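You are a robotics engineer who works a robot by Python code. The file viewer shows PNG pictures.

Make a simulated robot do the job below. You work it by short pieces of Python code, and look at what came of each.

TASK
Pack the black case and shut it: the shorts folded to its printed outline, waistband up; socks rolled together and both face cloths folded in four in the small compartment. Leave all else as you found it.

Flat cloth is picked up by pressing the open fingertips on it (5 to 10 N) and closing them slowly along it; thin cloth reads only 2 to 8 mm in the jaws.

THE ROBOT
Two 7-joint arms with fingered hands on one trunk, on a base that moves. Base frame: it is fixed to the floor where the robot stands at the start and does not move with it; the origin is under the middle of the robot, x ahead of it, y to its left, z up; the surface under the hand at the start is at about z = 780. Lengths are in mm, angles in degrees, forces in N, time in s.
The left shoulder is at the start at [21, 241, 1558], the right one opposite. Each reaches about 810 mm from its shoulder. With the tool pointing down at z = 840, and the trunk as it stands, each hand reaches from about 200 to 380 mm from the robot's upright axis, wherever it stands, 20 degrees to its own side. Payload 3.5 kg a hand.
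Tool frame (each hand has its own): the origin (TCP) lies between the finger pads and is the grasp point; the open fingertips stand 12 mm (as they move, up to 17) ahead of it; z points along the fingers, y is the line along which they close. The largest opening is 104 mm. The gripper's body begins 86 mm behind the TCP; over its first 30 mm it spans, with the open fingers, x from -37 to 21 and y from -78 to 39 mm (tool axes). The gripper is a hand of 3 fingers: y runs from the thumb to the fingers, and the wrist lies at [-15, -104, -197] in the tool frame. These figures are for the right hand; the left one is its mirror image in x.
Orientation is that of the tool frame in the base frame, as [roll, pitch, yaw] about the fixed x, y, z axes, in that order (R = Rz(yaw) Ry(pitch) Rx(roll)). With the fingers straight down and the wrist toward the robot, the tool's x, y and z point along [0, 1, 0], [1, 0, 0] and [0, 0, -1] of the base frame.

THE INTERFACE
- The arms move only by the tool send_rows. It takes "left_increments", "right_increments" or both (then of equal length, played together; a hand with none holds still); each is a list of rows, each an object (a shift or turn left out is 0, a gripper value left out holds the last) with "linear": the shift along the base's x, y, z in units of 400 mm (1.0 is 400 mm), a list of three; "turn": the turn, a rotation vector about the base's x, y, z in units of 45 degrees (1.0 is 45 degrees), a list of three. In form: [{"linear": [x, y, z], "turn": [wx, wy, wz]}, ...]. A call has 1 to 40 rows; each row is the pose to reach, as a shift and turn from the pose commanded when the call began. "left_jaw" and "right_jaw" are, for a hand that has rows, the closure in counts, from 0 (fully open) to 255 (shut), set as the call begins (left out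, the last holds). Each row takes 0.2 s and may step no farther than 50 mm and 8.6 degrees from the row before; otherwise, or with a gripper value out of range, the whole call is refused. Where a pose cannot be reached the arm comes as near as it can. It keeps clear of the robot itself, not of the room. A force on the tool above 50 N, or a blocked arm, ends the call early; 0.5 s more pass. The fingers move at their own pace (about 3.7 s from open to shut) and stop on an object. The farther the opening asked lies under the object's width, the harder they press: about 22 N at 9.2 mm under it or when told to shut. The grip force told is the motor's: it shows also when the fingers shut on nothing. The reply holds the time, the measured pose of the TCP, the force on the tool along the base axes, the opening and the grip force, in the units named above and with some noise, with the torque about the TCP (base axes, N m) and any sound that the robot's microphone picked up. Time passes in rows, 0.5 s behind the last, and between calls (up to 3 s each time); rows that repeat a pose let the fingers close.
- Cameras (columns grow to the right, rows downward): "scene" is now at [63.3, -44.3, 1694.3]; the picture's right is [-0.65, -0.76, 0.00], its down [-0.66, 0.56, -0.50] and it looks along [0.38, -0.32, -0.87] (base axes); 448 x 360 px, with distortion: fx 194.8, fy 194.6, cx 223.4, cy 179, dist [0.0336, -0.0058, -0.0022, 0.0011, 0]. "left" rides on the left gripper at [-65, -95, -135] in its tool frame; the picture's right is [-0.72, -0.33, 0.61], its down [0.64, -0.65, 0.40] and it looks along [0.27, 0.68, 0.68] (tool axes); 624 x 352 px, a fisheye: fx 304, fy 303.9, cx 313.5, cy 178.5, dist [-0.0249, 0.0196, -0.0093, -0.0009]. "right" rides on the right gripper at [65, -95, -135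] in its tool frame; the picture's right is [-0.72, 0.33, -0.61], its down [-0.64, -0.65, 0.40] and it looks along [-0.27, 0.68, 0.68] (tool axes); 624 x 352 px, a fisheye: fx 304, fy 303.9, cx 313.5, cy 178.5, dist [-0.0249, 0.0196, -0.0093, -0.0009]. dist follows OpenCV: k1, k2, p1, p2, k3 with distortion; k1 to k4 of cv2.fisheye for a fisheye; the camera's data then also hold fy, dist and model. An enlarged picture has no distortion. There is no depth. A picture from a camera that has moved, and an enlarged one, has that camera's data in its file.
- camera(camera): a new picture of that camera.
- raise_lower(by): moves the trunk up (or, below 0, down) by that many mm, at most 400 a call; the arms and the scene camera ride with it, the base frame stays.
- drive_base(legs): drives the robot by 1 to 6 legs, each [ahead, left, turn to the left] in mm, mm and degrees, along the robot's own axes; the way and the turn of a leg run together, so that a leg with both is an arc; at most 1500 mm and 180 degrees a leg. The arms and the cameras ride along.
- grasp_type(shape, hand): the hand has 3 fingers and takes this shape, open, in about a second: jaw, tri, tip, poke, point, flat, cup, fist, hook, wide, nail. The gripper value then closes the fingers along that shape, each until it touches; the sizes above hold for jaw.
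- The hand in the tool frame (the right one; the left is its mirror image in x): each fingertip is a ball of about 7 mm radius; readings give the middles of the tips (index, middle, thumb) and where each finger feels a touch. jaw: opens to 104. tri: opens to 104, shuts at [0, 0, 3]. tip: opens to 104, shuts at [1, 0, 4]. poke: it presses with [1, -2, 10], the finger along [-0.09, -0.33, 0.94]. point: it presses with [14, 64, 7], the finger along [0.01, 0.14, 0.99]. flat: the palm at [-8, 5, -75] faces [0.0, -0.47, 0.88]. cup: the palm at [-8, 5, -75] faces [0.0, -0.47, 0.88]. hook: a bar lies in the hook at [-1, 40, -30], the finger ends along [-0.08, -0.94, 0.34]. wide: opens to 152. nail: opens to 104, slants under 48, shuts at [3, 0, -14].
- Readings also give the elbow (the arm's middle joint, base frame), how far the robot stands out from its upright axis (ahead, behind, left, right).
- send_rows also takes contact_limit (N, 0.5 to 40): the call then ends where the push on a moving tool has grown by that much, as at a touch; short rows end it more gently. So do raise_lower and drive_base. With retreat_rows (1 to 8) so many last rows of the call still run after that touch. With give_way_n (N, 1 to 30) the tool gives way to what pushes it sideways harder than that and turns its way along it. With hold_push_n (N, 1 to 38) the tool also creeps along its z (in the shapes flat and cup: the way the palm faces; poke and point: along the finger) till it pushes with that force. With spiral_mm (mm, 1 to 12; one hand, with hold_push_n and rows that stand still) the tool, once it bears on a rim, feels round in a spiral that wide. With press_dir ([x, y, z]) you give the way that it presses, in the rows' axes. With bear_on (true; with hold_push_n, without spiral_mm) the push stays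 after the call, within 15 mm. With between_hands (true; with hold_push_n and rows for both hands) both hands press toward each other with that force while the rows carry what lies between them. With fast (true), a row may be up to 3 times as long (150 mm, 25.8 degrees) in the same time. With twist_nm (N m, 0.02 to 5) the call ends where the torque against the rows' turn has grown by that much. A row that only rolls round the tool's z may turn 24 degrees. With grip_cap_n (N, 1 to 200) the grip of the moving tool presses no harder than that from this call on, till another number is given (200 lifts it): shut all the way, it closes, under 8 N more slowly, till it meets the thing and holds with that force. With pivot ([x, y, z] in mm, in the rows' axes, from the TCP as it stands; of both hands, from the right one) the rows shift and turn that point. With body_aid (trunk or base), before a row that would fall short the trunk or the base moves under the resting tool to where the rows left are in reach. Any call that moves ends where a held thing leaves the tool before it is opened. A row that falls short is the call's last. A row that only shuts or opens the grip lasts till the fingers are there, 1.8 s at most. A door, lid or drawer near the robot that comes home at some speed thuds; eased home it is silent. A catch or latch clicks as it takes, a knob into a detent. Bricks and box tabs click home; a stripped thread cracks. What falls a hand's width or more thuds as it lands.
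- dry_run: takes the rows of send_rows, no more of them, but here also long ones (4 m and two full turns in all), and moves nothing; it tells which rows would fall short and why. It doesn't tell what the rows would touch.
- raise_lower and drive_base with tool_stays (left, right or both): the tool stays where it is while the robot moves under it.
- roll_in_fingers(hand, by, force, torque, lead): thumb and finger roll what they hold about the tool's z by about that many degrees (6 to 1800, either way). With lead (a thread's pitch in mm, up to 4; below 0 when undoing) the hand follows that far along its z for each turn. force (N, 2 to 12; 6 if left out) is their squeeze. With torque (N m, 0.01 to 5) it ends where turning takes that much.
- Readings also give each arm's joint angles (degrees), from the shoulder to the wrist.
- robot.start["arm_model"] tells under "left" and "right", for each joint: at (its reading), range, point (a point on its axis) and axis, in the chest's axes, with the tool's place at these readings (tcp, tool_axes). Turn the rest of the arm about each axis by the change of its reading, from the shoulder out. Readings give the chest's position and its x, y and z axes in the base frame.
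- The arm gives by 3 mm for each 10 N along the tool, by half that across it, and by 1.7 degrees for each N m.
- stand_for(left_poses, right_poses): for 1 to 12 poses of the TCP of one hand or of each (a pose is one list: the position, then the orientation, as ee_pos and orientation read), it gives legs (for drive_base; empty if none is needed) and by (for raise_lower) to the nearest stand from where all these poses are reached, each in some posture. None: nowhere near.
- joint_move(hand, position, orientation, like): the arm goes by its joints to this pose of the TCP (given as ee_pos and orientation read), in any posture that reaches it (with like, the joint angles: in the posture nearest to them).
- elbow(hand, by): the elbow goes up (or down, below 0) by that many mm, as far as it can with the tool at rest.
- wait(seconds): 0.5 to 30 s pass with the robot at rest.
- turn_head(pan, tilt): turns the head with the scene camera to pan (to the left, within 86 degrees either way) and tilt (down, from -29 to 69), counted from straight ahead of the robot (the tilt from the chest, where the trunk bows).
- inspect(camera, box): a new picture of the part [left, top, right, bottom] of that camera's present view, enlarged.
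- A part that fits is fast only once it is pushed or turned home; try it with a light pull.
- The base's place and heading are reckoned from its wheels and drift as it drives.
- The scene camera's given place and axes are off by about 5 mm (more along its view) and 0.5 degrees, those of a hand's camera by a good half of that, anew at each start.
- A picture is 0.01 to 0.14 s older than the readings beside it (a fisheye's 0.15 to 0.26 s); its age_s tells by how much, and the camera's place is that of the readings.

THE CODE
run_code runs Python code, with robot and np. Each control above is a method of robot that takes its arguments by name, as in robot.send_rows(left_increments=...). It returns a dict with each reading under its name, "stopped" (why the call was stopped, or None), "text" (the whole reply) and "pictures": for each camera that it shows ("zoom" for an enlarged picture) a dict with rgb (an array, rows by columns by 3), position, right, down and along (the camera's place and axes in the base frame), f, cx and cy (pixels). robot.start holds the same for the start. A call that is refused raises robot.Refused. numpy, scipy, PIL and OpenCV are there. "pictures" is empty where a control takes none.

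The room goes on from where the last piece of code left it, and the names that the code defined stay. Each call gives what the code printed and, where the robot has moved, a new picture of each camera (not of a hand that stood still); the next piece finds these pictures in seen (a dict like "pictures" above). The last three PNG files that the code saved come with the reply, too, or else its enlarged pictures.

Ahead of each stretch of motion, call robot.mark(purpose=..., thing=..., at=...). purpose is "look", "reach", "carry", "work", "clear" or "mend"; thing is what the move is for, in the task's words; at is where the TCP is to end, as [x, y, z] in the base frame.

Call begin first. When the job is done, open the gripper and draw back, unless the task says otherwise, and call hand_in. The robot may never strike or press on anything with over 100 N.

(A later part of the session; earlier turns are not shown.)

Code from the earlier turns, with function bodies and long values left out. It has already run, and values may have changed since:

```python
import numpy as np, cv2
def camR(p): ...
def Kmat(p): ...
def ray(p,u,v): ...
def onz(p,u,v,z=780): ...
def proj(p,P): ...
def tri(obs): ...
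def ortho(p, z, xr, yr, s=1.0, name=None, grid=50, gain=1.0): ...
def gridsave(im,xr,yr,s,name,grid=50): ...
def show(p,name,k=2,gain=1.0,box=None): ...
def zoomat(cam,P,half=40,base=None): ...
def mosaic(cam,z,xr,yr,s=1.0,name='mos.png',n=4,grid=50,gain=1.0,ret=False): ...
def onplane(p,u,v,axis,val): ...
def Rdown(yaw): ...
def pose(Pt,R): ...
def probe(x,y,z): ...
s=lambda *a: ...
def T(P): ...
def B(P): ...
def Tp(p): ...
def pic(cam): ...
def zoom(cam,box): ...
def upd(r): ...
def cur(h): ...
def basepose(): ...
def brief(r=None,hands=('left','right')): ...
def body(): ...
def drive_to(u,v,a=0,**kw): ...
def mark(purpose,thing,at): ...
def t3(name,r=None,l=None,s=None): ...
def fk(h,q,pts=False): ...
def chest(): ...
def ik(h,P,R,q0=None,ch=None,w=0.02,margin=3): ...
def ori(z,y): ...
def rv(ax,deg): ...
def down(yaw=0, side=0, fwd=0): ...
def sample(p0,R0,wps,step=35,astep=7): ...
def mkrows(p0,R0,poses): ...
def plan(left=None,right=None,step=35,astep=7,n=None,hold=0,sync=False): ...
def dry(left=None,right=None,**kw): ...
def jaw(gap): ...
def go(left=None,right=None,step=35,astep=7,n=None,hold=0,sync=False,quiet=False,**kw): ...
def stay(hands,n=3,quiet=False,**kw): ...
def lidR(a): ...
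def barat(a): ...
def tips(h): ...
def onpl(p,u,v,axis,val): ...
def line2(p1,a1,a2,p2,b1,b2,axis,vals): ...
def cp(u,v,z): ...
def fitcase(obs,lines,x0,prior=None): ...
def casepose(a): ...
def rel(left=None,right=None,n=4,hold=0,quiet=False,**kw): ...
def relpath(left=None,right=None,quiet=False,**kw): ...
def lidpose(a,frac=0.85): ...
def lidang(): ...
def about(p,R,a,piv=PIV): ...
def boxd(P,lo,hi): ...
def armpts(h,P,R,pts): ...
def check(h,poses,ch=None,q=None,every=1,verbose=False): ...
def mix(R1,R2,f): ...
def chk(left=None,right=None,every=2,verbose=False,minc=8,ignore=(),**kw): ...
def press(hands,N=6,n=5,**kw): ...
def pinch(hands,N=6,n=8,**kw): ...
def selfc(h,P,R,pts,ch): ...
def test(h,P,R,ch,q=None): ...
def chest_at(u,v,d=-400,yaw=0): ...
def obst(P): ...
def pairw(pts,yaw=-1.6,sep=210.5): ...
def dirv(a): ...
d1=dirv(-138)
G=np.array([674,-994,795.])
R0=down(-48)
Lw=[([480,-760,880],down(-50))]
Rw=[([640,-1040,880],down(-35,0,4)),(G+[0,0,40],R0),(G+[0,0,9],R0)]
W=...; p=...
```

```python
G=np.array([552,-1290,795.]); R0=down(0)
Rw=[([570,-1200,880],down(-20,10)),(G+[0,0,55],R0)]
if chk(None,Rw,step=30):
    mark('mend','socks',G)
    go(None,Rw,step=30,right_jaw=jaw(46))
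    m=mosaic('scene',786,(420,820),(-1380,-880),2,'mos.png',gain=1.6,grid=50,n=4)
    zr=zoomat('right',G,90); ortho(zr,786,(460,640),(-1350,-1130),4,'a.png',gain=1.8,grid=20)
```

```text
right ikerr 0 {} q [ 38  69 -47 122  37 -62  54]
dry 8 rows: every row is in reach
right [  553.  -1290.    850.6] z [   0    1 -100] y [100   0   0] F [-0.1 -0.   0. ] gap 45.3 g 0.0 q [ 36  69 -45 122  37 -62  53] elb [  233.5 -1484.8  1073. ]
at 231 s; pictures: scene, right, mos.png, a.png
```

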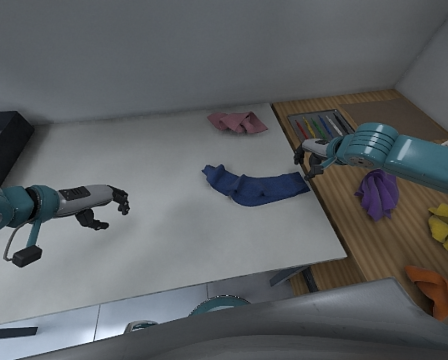

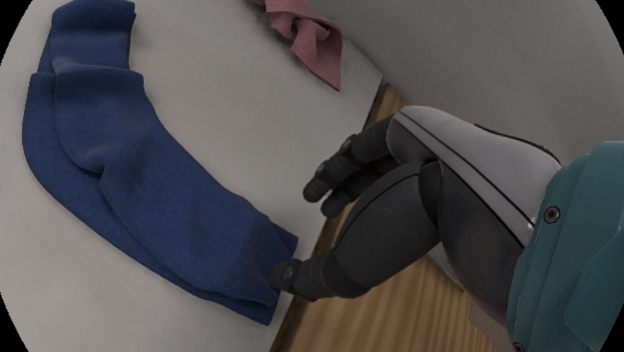

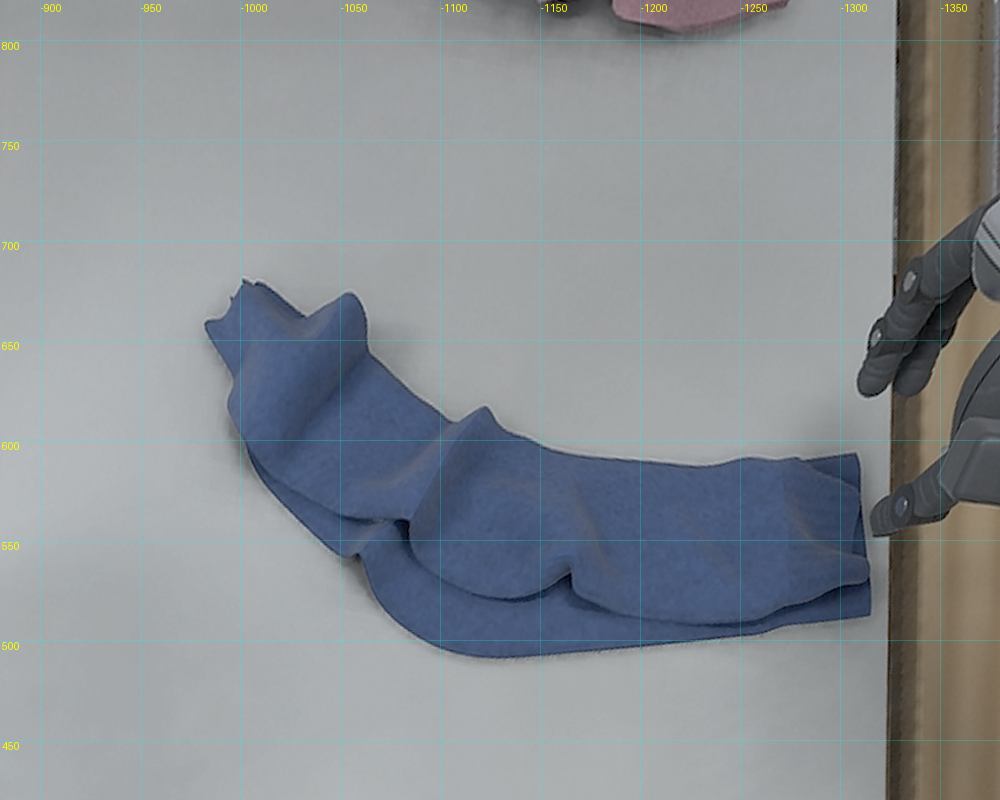

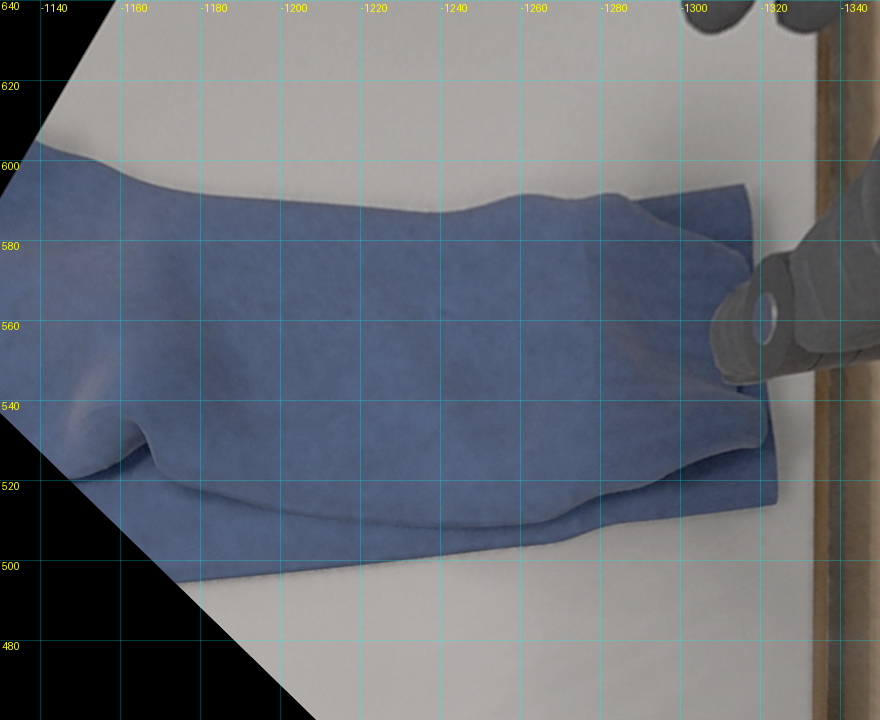

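```python
G=np.array([552,-1299,795.]); d=dirv(92)
go(None,[(G+[0,0,8],R0)],step=20,right_jaw=jaw(41),quiet=True)
r=rel(None,[0,0,-7],n=3,hold=4,hold_push_n=7)
mark('work','socks',G+d*125+[0,0,22])
r=pinch('right',7,8)
def arc(G,d,rad,yaw,t0,t1,zend,extra=0,n=7,hs=1.0):
    W=[]
    for f in np.linspace(0,1,n+1)[1:]:
        a=np.pi*f*0.93
        W.append((G+d*(rad*(1-np.cos(a))+extra*f*f)+[0,0,hs*rad*np.sin(a)*(1-0.25*f)+zend*f*0.6],down(yaw,t0+(t1-t0)*min(1,f*1.25))))
    return W
W=arc(G,d,60,2,0,-60,20,8)
print([w[0] for w in W])
if chk(None,W,step=16,astep=6):
    go(None,W,step=16,astep=6)
    zs=zoomat('scene',G+d*90,40); show(zs,'a.png',2,1.6)
    zr=zoomat('right',G+d*90,70); show(zr,'c.png',1.2,1.8)
```

```text
right [  552.4 -1298.3   794.4] z [   0    0 -100] y [100   0   0] F [-0.8  0.4  7.7] gap 40.9 g 0.1 q [ 32  66 -49 115  30 -55  54] elb [  230.8 -1477.2  1055. ]
right [  551.5 -1298.3   795.3] z [   0    0 -100] y [100   0   0] F [-1.7  0.2  7. ] gap 0.0 g 22.1 q [ 32  66 -49 116  30 -55  54] elb [  230.  -1478.4  1056. ]
[array([  551.8, -1293.7,   820.2]), array([  551.3, -1278.6,   839.7]), array([  550.5, -1256.4,   851. ]), array([  549.6, -1230.5,   853. ]), array([  548.7, -1205.4,   846.4]), array([  548. , -1185. ,   833.3]), array([  547.6, -1172.5,   816.8])]
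right ikerr 0 {'table': (24, 'cam', 11), 'desk': (33, 'knuckle', 0)} q [  33   13  -61   99  -40 -111   18]
dry 12 rows: every row is in reach
right [  547.6 -1172.7   813.7] z [  3 -87 -50] y [100   3   0] F [1.3 4.  0.6] gap 0.0 g 22.4 q [  33   13  -62   98  -40 -111   19] elb [  296.6 -1253.5   910. ]
at 241 s; pictures: scene, right, a.png, c.png
```

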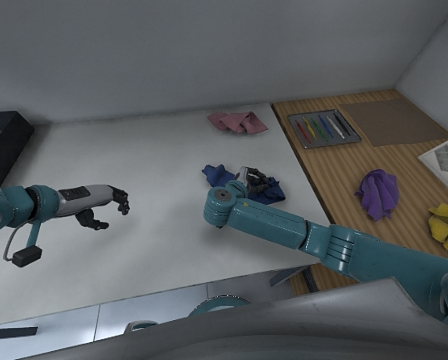

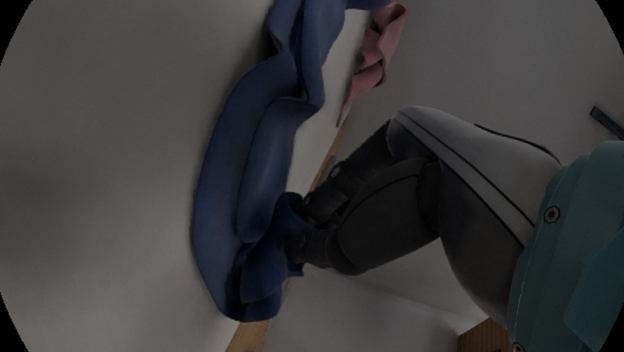

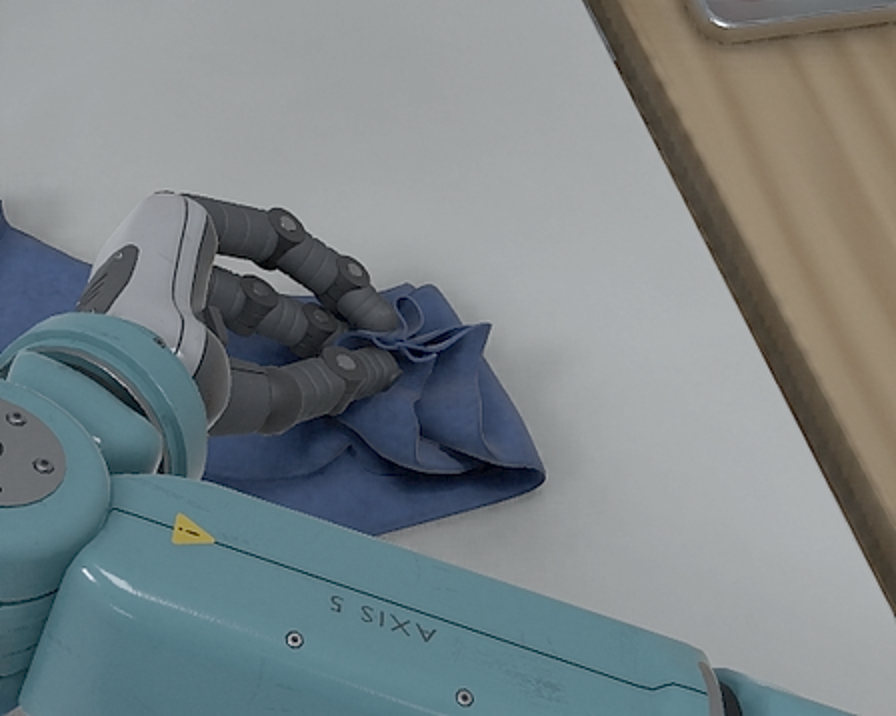

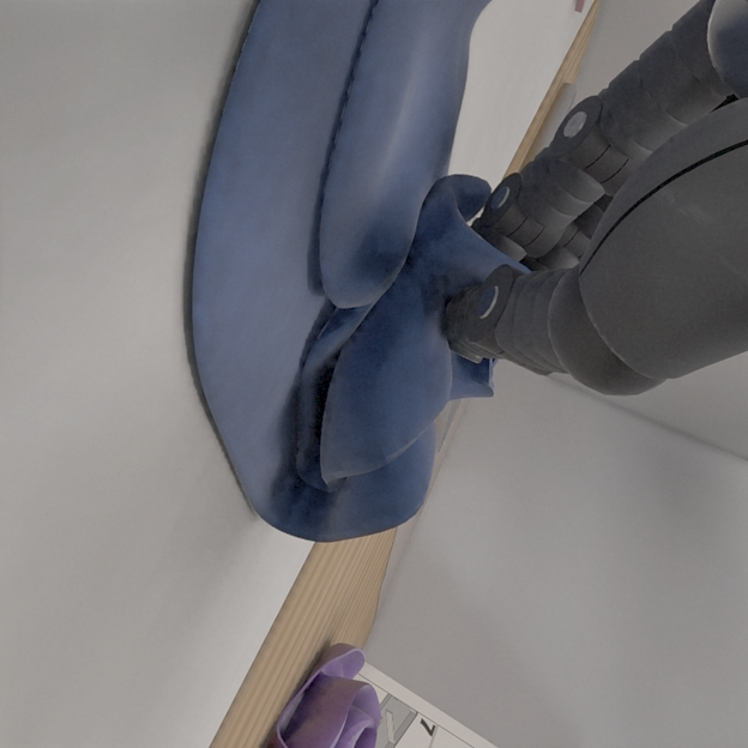

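```python
print(onz(zs,545/2,480/2,790),onz(zs,435/2,285/2,792))
p,R=cur('right')
W=[(p+d*12+[0,0,4],down(2,-60)),(p+d*24+[0,0,0],down(2,-62))]
if chk(None,W,step=8,astep=3):
    go(None,W,step=8,astep=3,quiet=True)
    zs=zoomat('scene',G+d*110,40); show(zs,'a.png',2,1.6)
    zr=zoomat('right',G+d*110,70); show(zr,'c.png',1.2,1.8)
```

```text
[  497.4 -1225.8   790. ] [  582.4 -1214.5   792. ]
right ikerr 0 {'table': (16, 'cam', 3), 'desk': (59, 'upper', 0)} q [  34    8  -63   93  -43 -112   18]
dry 4 rows: every row is in reach
at 242 s; pictures: scene, right, a.png, c.png
```

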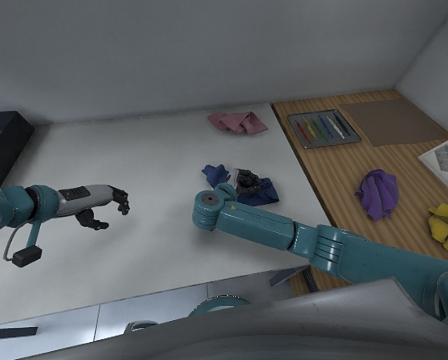

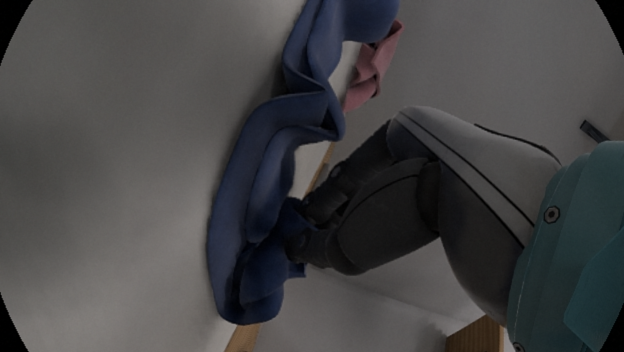

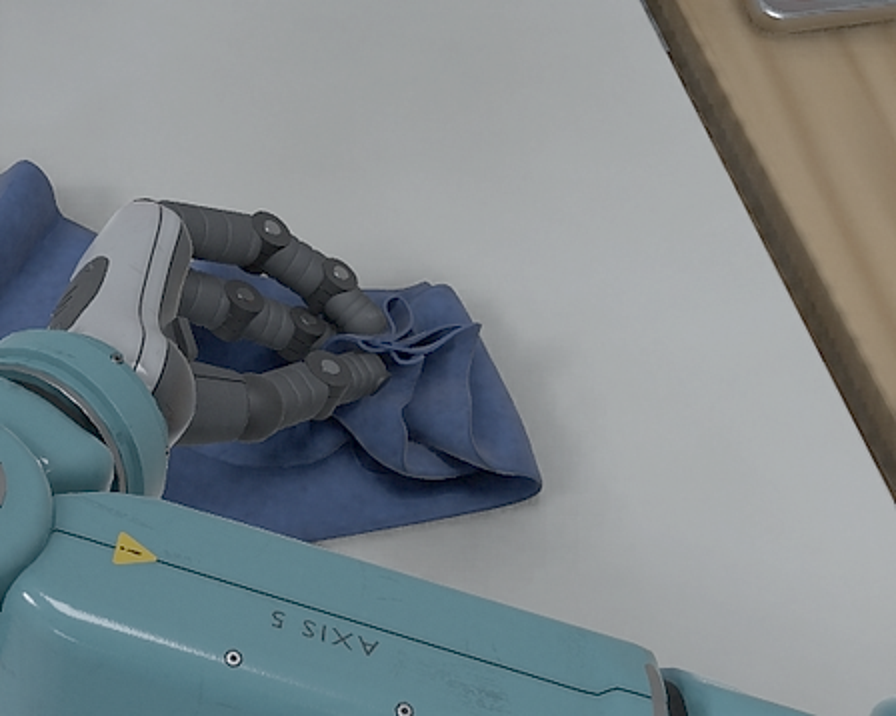

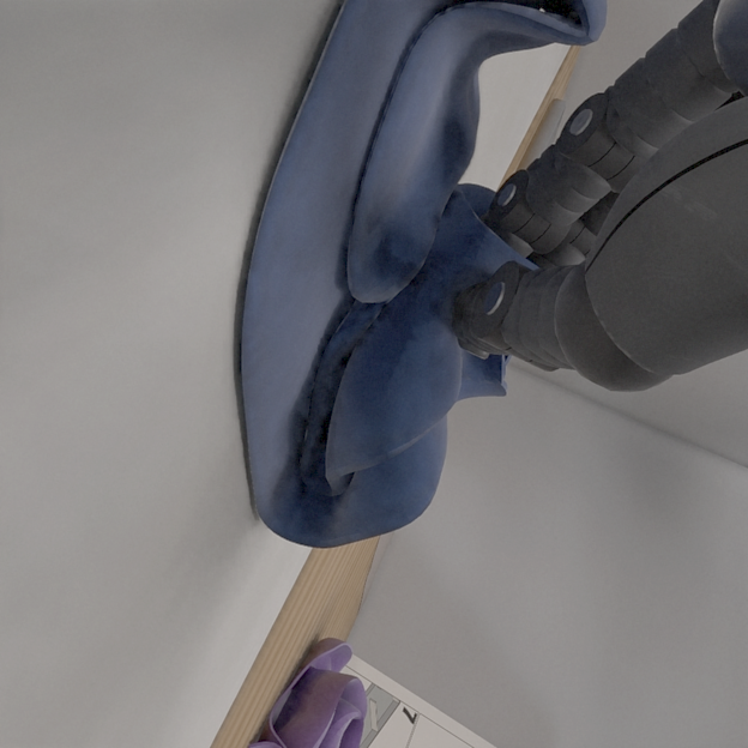

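```python
r=rel(None,[0,0,0],n=7,right_jaw=jaw(60))
zs=zoomat('scene',G+d*110,40); show(zs,'a.png',2,1.6)
zr=zoomat('right',G+d*110,70); show(zr,'c.png',1.2,1.8)
```

```text
right [  546.6 -1148.9   814.3] z [  3 -88 -47] y [100   3   0] F [1.4 3.6 0.1] gap 59.5 g 0.1 q [  34    9  -64   94  -42 -113   19] elb [  301.8 -1230.8   910. ]
at 244 s; pictures: scene, right, a.png, c.png
```

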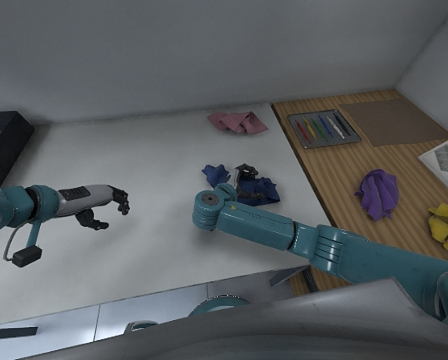

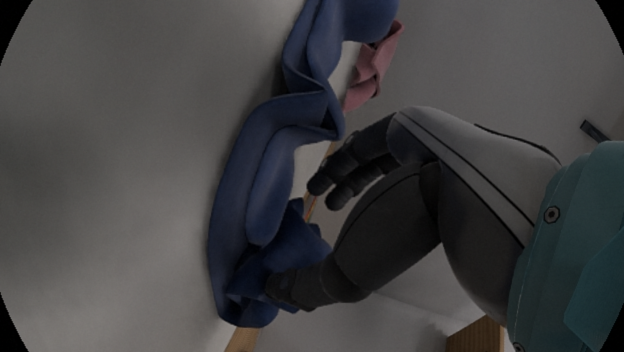

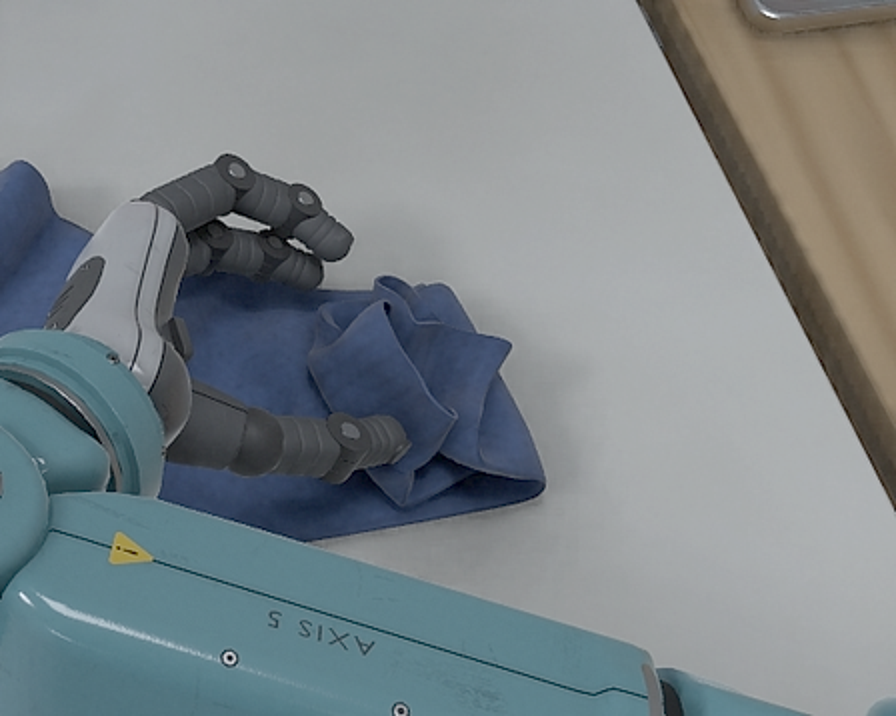

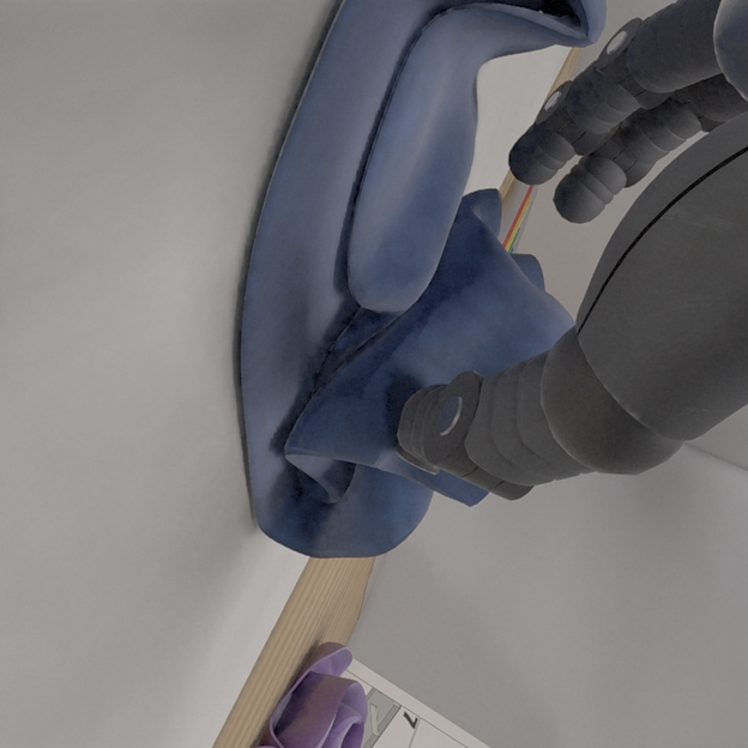

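```python
p,R=cur('right')
W=[(p+[0,18,30],down(2,-55)),([545,-1160,875],down(2,-25)),([545,-1205,860],down(2,12))]
if chk(None,W,step=20):
    go(None,W[:1],step=15,quiet=True)
    go(None,W[1:],step=20,right_jaw=jaw(24))
    C=np.array([545,-1160,800.])
    zs=zoomat('scene',C,32); show(zs,'a.png',2,1.8)
    zr=zoomat('right',C,70); show(zr,'c.png',1.2,2)
    zl=zoomat('left',C,30); show(zl,'b.png',1.2,2)
```

```text
right ikerr 0 {'table': (42, 'cam', 0), 'desk': (25, 'upper', 11)} q [ 14  11   4 126  23 -94   9]
dry 12 rows: every row is in reach
right [  546.  -1204.9   859.8] z [ -1  21 -98] y [100   3   0] F [ 0.1 -0.6  0.2] gap 23.9 g 0.0 q [ 14  18   0 126  26 -90  16] elb [  213.6 -1303.8   894. ]
at 248 s; pictures: scene, right, a.png, c.png, b.png
```

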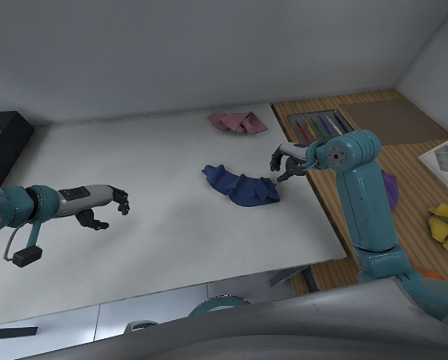

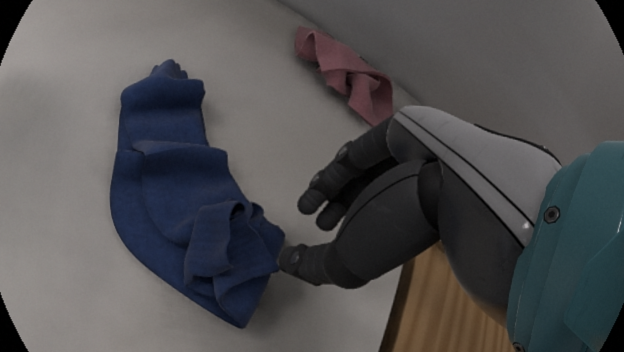

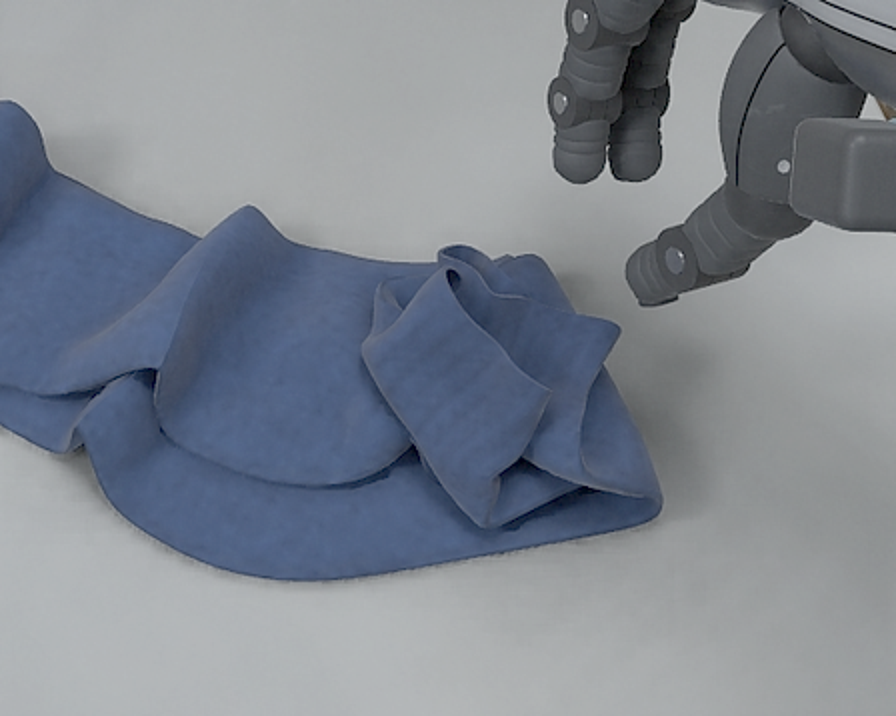

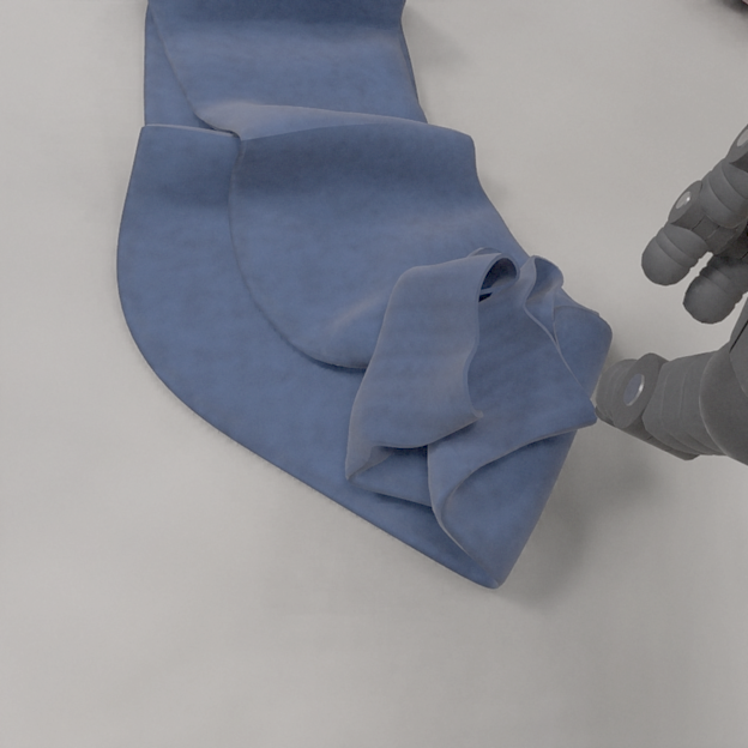

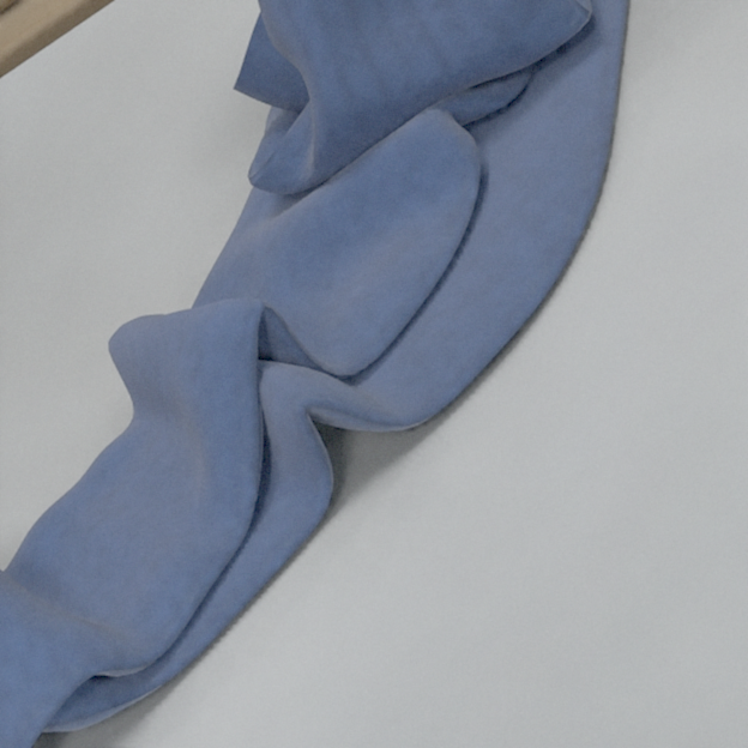

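```python
def t3(name,r=None,l=None,s=None,kr=1.2,kl=1.2,ks=2):
    o=[]
    if r: o.append((zr,r[0]/kr,r[1]/kr))
    if l: o.append((zl,l[0]/kl,l[1]/kl))
    if s: o.append((zs,s[0]/ks,s[1]/ks))
    X,e=tri(o); print(name,X,e); return X
t3('rear near',(497,585),None,(660,515)); t3('rear far',(610,335),None,(538,258)); t3('Z near',(347,478),None,(487,526))
t3('cuff tip top',(483,415),None,(550,393)); t3('cuff tip low',(597,420),None,(620,328)); t3('Z far',(405,272),None,(365,345)); t3('loop',(500,255),None,(452,268))
t3('hump near',(240,140),None,(158,372)); t3('hump far',(470,137),None,(250,207))
for q in [(497,585),(610,335)]: print(onz(zr,q[0]/1.2,q[1]/1.2,787))
C=np.array([541,-1178,800.]); q=None
for sd,dv,dz in ((65,0,0),(55,0,0),(0,30,18),(-62,62,12)):
    P=C+[0,dv,dz]; print(sd,test('right',P,down(3,sd),chest(),q)); q,_,_,pts=ik('right',P,down(3,sd),q); print('   ',pts[3],pts[5])
```

```text
rear near [  501.9 -1214.2   769.8] [0.1, 0.1]
rear far [  593.6 -1207.5   771.4] [0.1, 0.1]
Z near [  502.4 -1160.7   781. ] [0.4, 0.4]
cuff tip top [  527.4 -1182.    805.9] [0.6, 0.6]
cuff tip low [  551.1 -1213.9   793.5] [0.0, 0.0]
Z far [  554.7 -1137.9   800.1] [0.1, 0.1]
loop [  559.3 -1160.    828.3] [1.2, 1.2]
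hump near [  556.1 -1077.2   805.3] [2.3, 2.3]
hump far [  618.  -1120.6   790.1] [2.2, 2.2]
[  498.  -1211.3   787. ]
[  584.  -1205.2   787. ]
65 err 0 q [ 11   3  27  90  71 -83  -9] self (53, 'fore') {'desk': -13}
    [  199.2 -1237.3   877.9] [  446.4 -1368.3   869.8]
55 err 0 q [ 10   3  24  98  62 -82  -6] self (53, 'fore') {'desk': 10}
    [  191.9 -1237.6   877.1] [  445.6 -1353.5   900.8]
0 err 0 q [ 11   1 -10 124  -3 -89   6] self (16, 'fore') {}
    [  197.9 -1209.7   876.5] [  437.5 -1168.5  1015.3]
-62 err 0 q [  23   -3  -51   90  -60 -102   10] self (-14, 'fore') {'table': 14}
    [  251.8 -1170.5   891.2] [ 427.9 -954.6  917.9]
at 248 s; pictures: none, as the robot has not moved
```

```python
C=np.array([541,-1179,802.]); Rb=down(3,56)
zb=Rb.as_matrix()[:,2]
W=[(C+[0,-40,45],down(3,42)),(C-zb*25+[0,0,6],Rb),(C,Rb)]
mark('reach','socks',C)
if chk(None,W,step=16,astep=5,minc=5):
    go(None,W[:2],step=14,astep=4,right_jaw=0,hold=3,quiet=True)
    go(None,W[2:],step=8,contact_limit=5)
    mark('work','socks',C)
    stay('right',9,right_jaw=jaw(42))
    zs=zoomat('scene',C,32); show(zs,'a.png',2,1.8)
    zr=zoomat('right',C,80); show(zr,'c.png',1.2,2)
```

```text
right ikerr 0 {'table': (32, 'knuckle', 10), 'desk': (9, 'hand', 10)} q [  8   7  21  98  67 -78  -4]
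dry 11 rows: every row is in reach
right [  541.2 -1178.4   801.8] z [ -5  83 -55] y [100   6   0] F [ 1.4 -1.8  2.5] gap 102.3 g 0.2 q [  7  13  15  97  71 -72  -2] elb [  177.2 -1283.2   884. ]
right [  541.1 -1178.8   802. ] z [ -4  83 -55] y [100   5   0] F [ 1.9 -2.1  2.3] gap 29.4 g 0.6 q [  7  13  15  97  71 -72  -2] elb [  176.2 -1283.5   884. ]
at 256 s; pictures: scene, right, a.png, c.png
```

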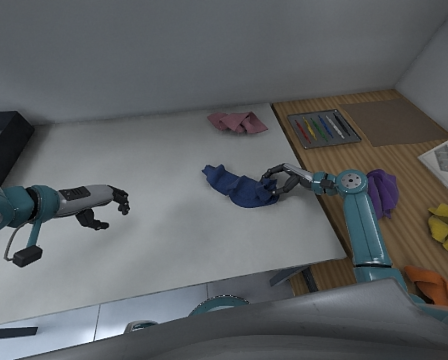

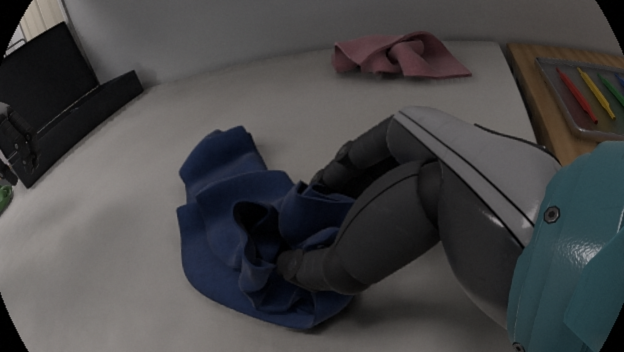

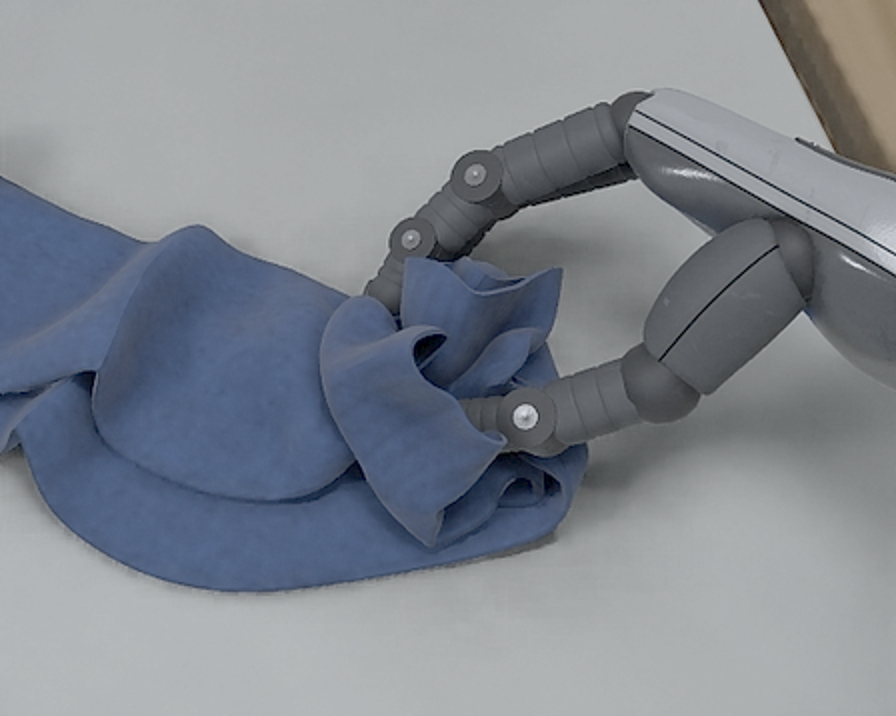

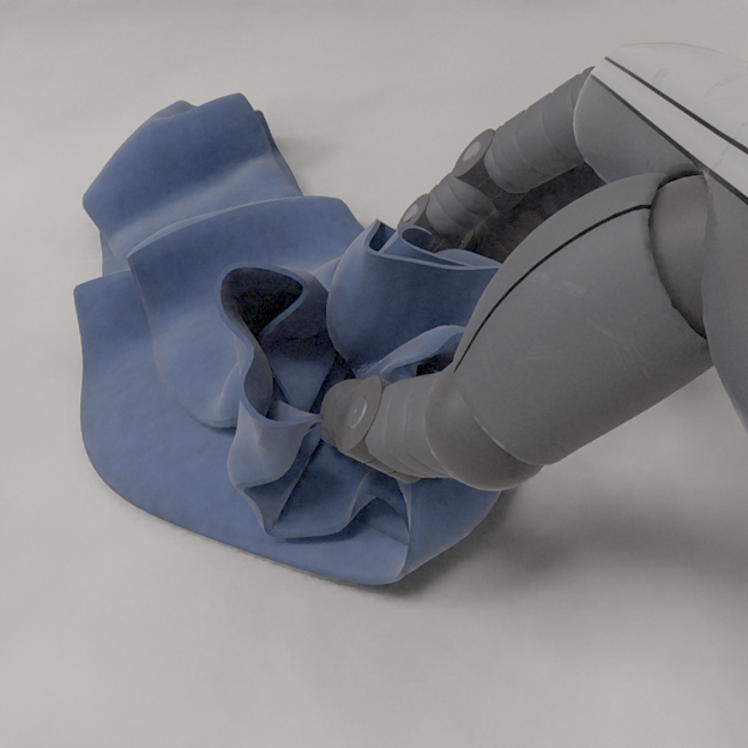

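```python
W=[(C+[0,5,10],down(3,35)),(C+[0,14,18],down(3,0)),(C+[0,24,18],down(3,-30)),(C+[0,32,13],down(3,-60))]
if chk(None,W,step=12,astep=6,minc=5):
    go(None,W[:2],step=12,astep=6,quiet=True)
    zs=zoomat('scene',C,32); show(zs,'b.png',2,1.8)
    go(None,W[2:],step=12,astep=6)
    zs=zoomat('scene',C+[0,30,0],32); show(zs,'a.png',2,1.8)
    zr=zoomat('right',C+[0,30,0],80); show(zr,'c.png',1.2,2)
```

```text
right ikerr 0 {'table': (22, 'cam', 19), 'desk': (14, 'upper', 2)} q [  26    5  -55   97  -51 -106   12]
dry 20 rows: every row is in reach
STOPPED: stopped in row 9 (right hand): the held thing left the tool; the commanded pose is now the measured one
right [  540.9 -1168.2   817.6] z [ -1  19 -98] y [100   5   0] F [-0.2 -1.1  0.5] gap 40.3 g 0.1 q [ 10  16  -8 123  19 -83  18] elb [  195.  -1289.5   887. ]
right [  541.1 -1147.2   815. ] z [  4 -87 -50] y [100   5   0] F [0.9 4.1 0.7] gap 41.5 g 0.1 q [  28    6  -56   96  -50 -107   14] elb [  271.5 -1219.1   896. ]
at 261 s; pictures: scene, right, b.png, a.png, c.png
```

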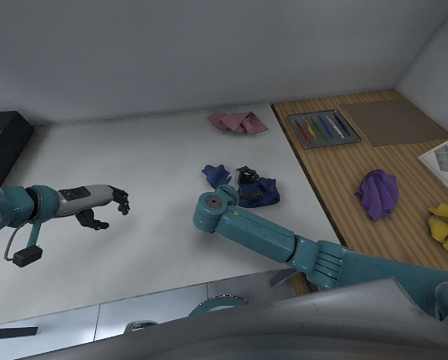

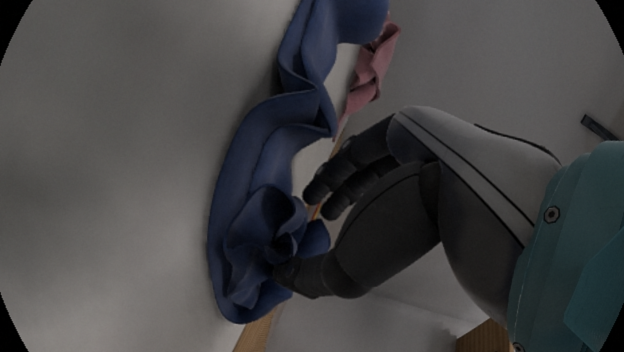

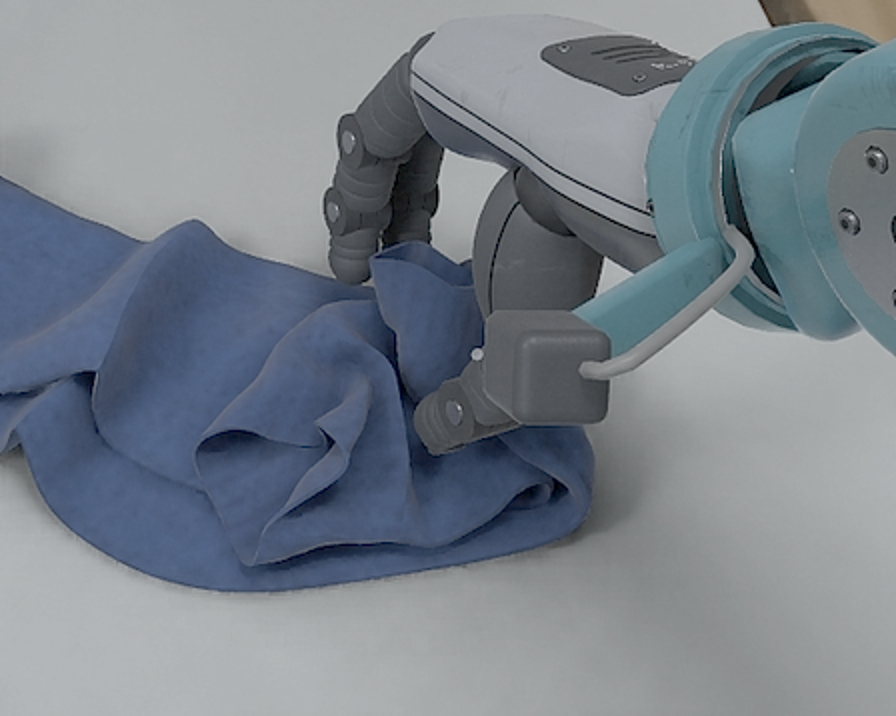

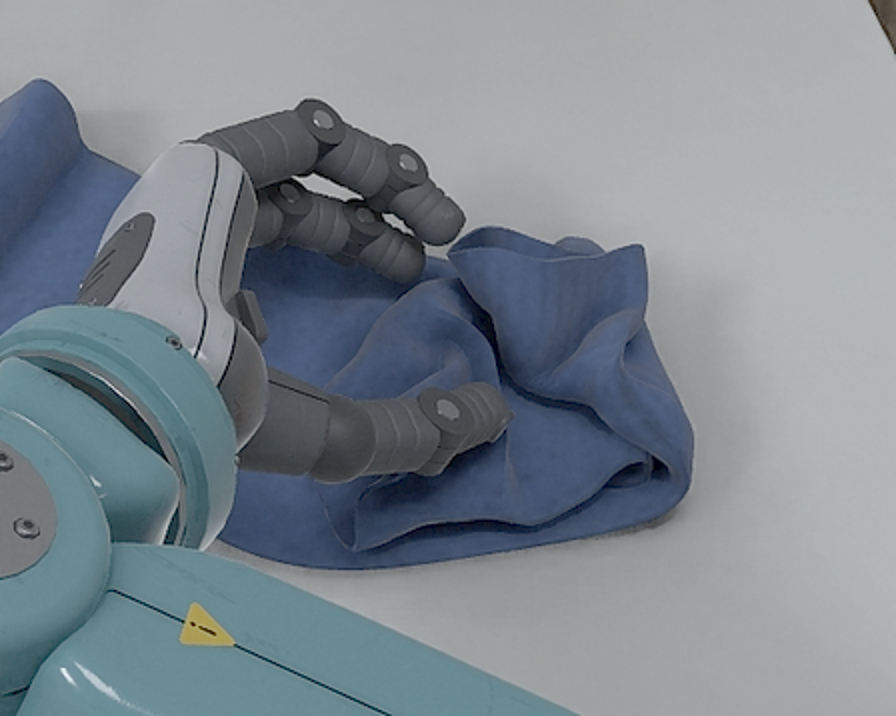

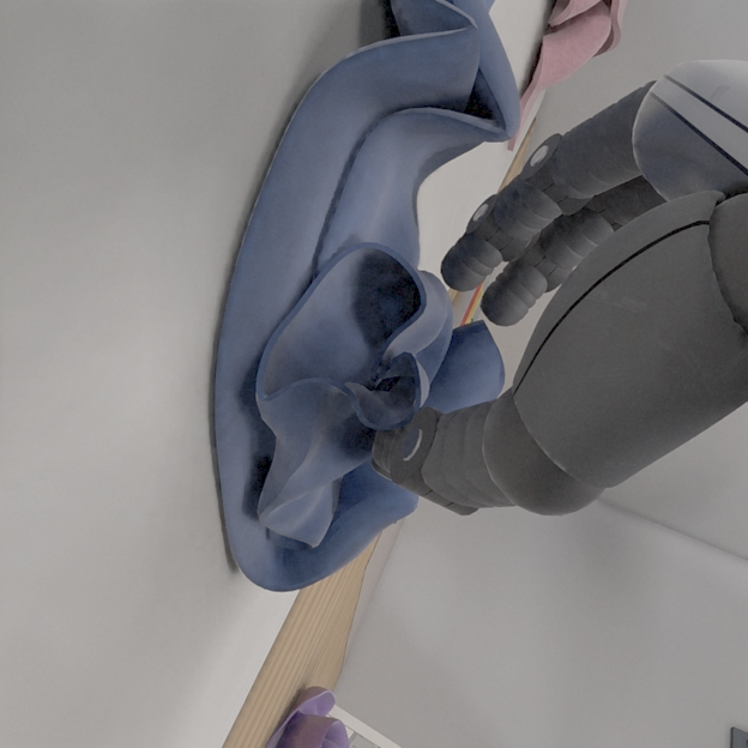

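```python
p,R=cur('right')
Rw=[(p+[0,10,40],down(3,-50)),([530,-1130,885],down(3,10))]
Lw=[([580,-880,880],down(-50)),([640,-1000,850],down(-55))]
if chk(None,Rw,step=22) and chk(Lw,None):
    mark('mend','socks',[530,-1100,797])
    go(None,Rw,step=22,right_jaw=jaw(36),quiet=True)
    r=upd(robot.elbow(hand='right',by=90)); brief(r,['right'])
    m=mosaic('scene',790,(440,740),(-1300,-930),2.6,'mos.png',gain=1.8,grid=50,n=5)
    zr=zoomat('right',[540,-1130,790],100); ortho(zr,790,(440,740),(-1300,-930),2.6,'a.png',gain=2,grid=50)
```

```text
right ikerr 0 {'table': (55, 'cam', 0)} q [  16    1   -7  132    8 -102   11]
dry 11 rows: every row is in reach
left ikerr 0 {} q [ 58   9 -53  80  47 -68  -4]
dry 9 rows: every row is in reach
right [  530.2 -1129.5   885.4] z [ -1  18 -98] y [100   6   1] F [-0.1 -0.3  1. ] gap 36.0 g 0.0 q [ 36  44 -42 132  30 -84  58] elb [  283.8 -1407.    983. ]
at 265 s; pictures: scene, right, mos.png, a.png
```

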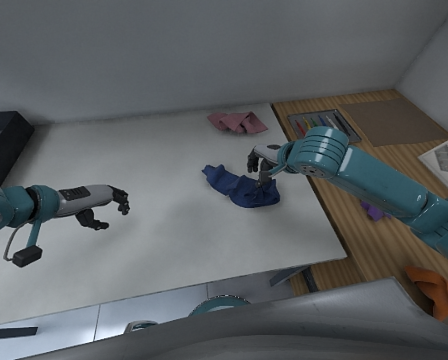

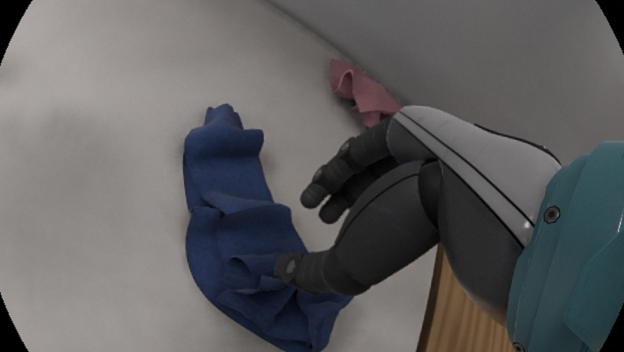

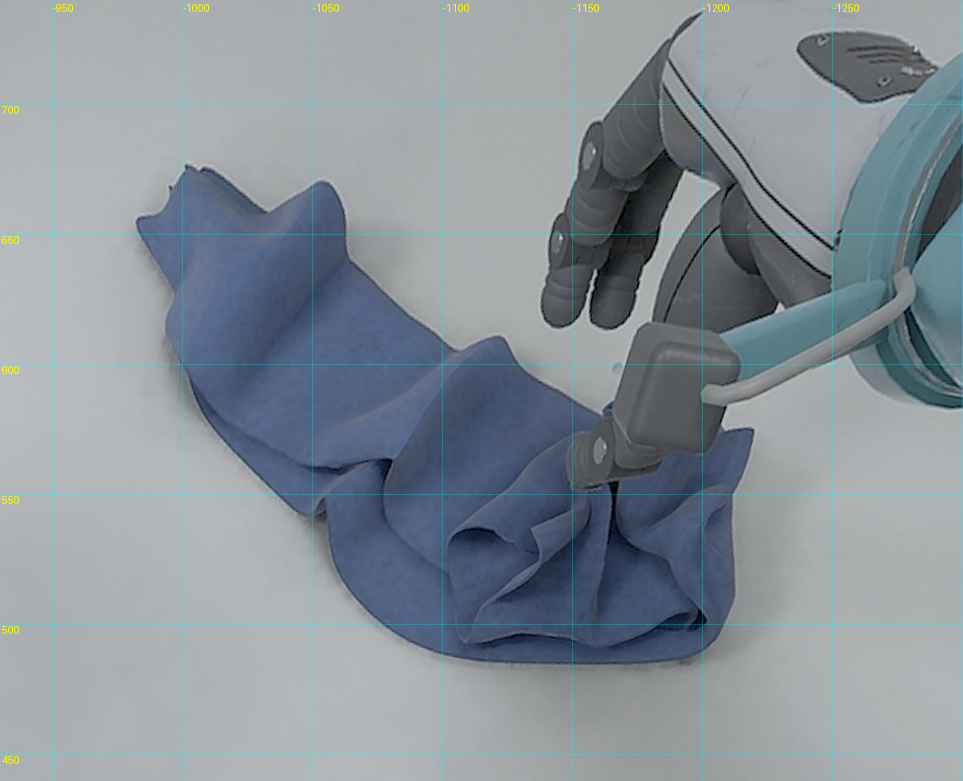

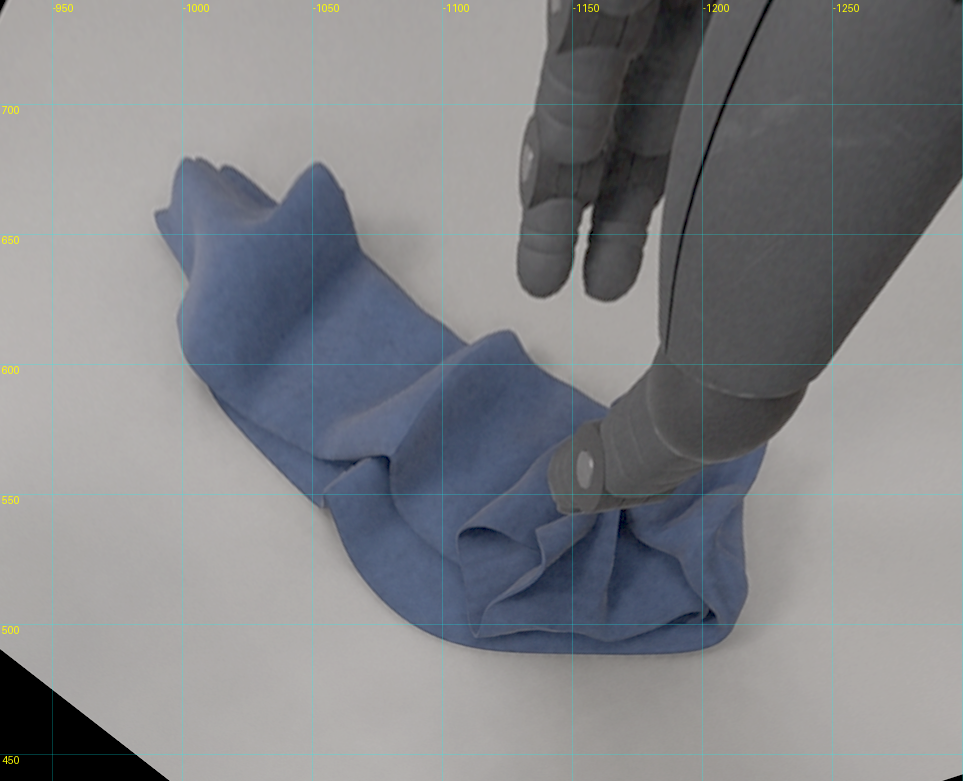

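```python
HL=np.array([652,-1006,803.]); SR=np.array([527,-1088,799.]); RS=down(-10,6)
Lw=[([580,-880,880],down(-50)),(HL+[0,0,35],down(-45)),(HL,down(-45))]
if chk(Lw,None):
    go(Lw,None,step=28,left_jaw=jaw(14),quiet=True)
    r=rel([0,0,-7],None,n=3,hold=3,hold_push_n=6,bear_on=True)
    Rw=[(SR+[0,0,40],RS),(SR,RS)]; Rw2=[([530,-1150,798],RS),([540,-1220,798],down(-3,6)),([548,-1302,798],down(0,4))]
    if chk(None,Rw+Rw2,step=20):
        go(None,Rw,step=20,right_jaw=jaw(24),quiet=True)
        go(None,Rw2,step=12)
        rel(None,[0,0,60],n=3); brief(None,['left'])
        m=mosaic('scene',788,(440,740),(-1350,-930),2.3,'mos.png',gain=1.8,grid=50,n=5)
```

```text
left ikerr 0 {'table': (59, 'knuckle', 9)} q [ 55   6 -55  74  37 -62   5]
dry 10 rows: every row is in reach
left [  652.6 -1006.6   794.2] z [   1    0 -100] y [ 70 -71   1] F [0.1 0.2 5.1] gap 14.9 g 0.1 q [ 54   6 -54  72  36 -60   4] elb [ 390.4 -724.3  976. ]
right ikerr 0 {'table': (54, 'knuckle', 15), 'desk': (13, 'knuckle', 15)} q [ 27  68 -43 115  35 -50  52]
dry 16 rows: every row is in reach
right [  547.8 -1302.2   798.2] z [   0    7 -100] y [100   0   0] F [-0.1 -0.2  0.1] gap 24.5 g 0.0 q [ 26  67 -41 115  35 -51  51] elb [  216.4 -1481.5  1056. ]
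right [  547.8 -1302.4   858.2] z [   0    7 -100] y [100   0   0] F [-0.1  0.5  0. ] gap 24.5 g 0.0 q [ 30  72 -38 122  43 -57  51] elb [  216.8 -1492.6  1084. ]
left [  652.4 -1007.    794.2] z [   1    0 -100] y [ 70 -71   1] F [0.2 0.1 6.2] gap 13.3 g 0.7 q [ 54   6 -54  72  36 -60   4] elb [ 390.4 -724.3  976. ]
at 276 s; pictures: scene, right, left, mos.png
```

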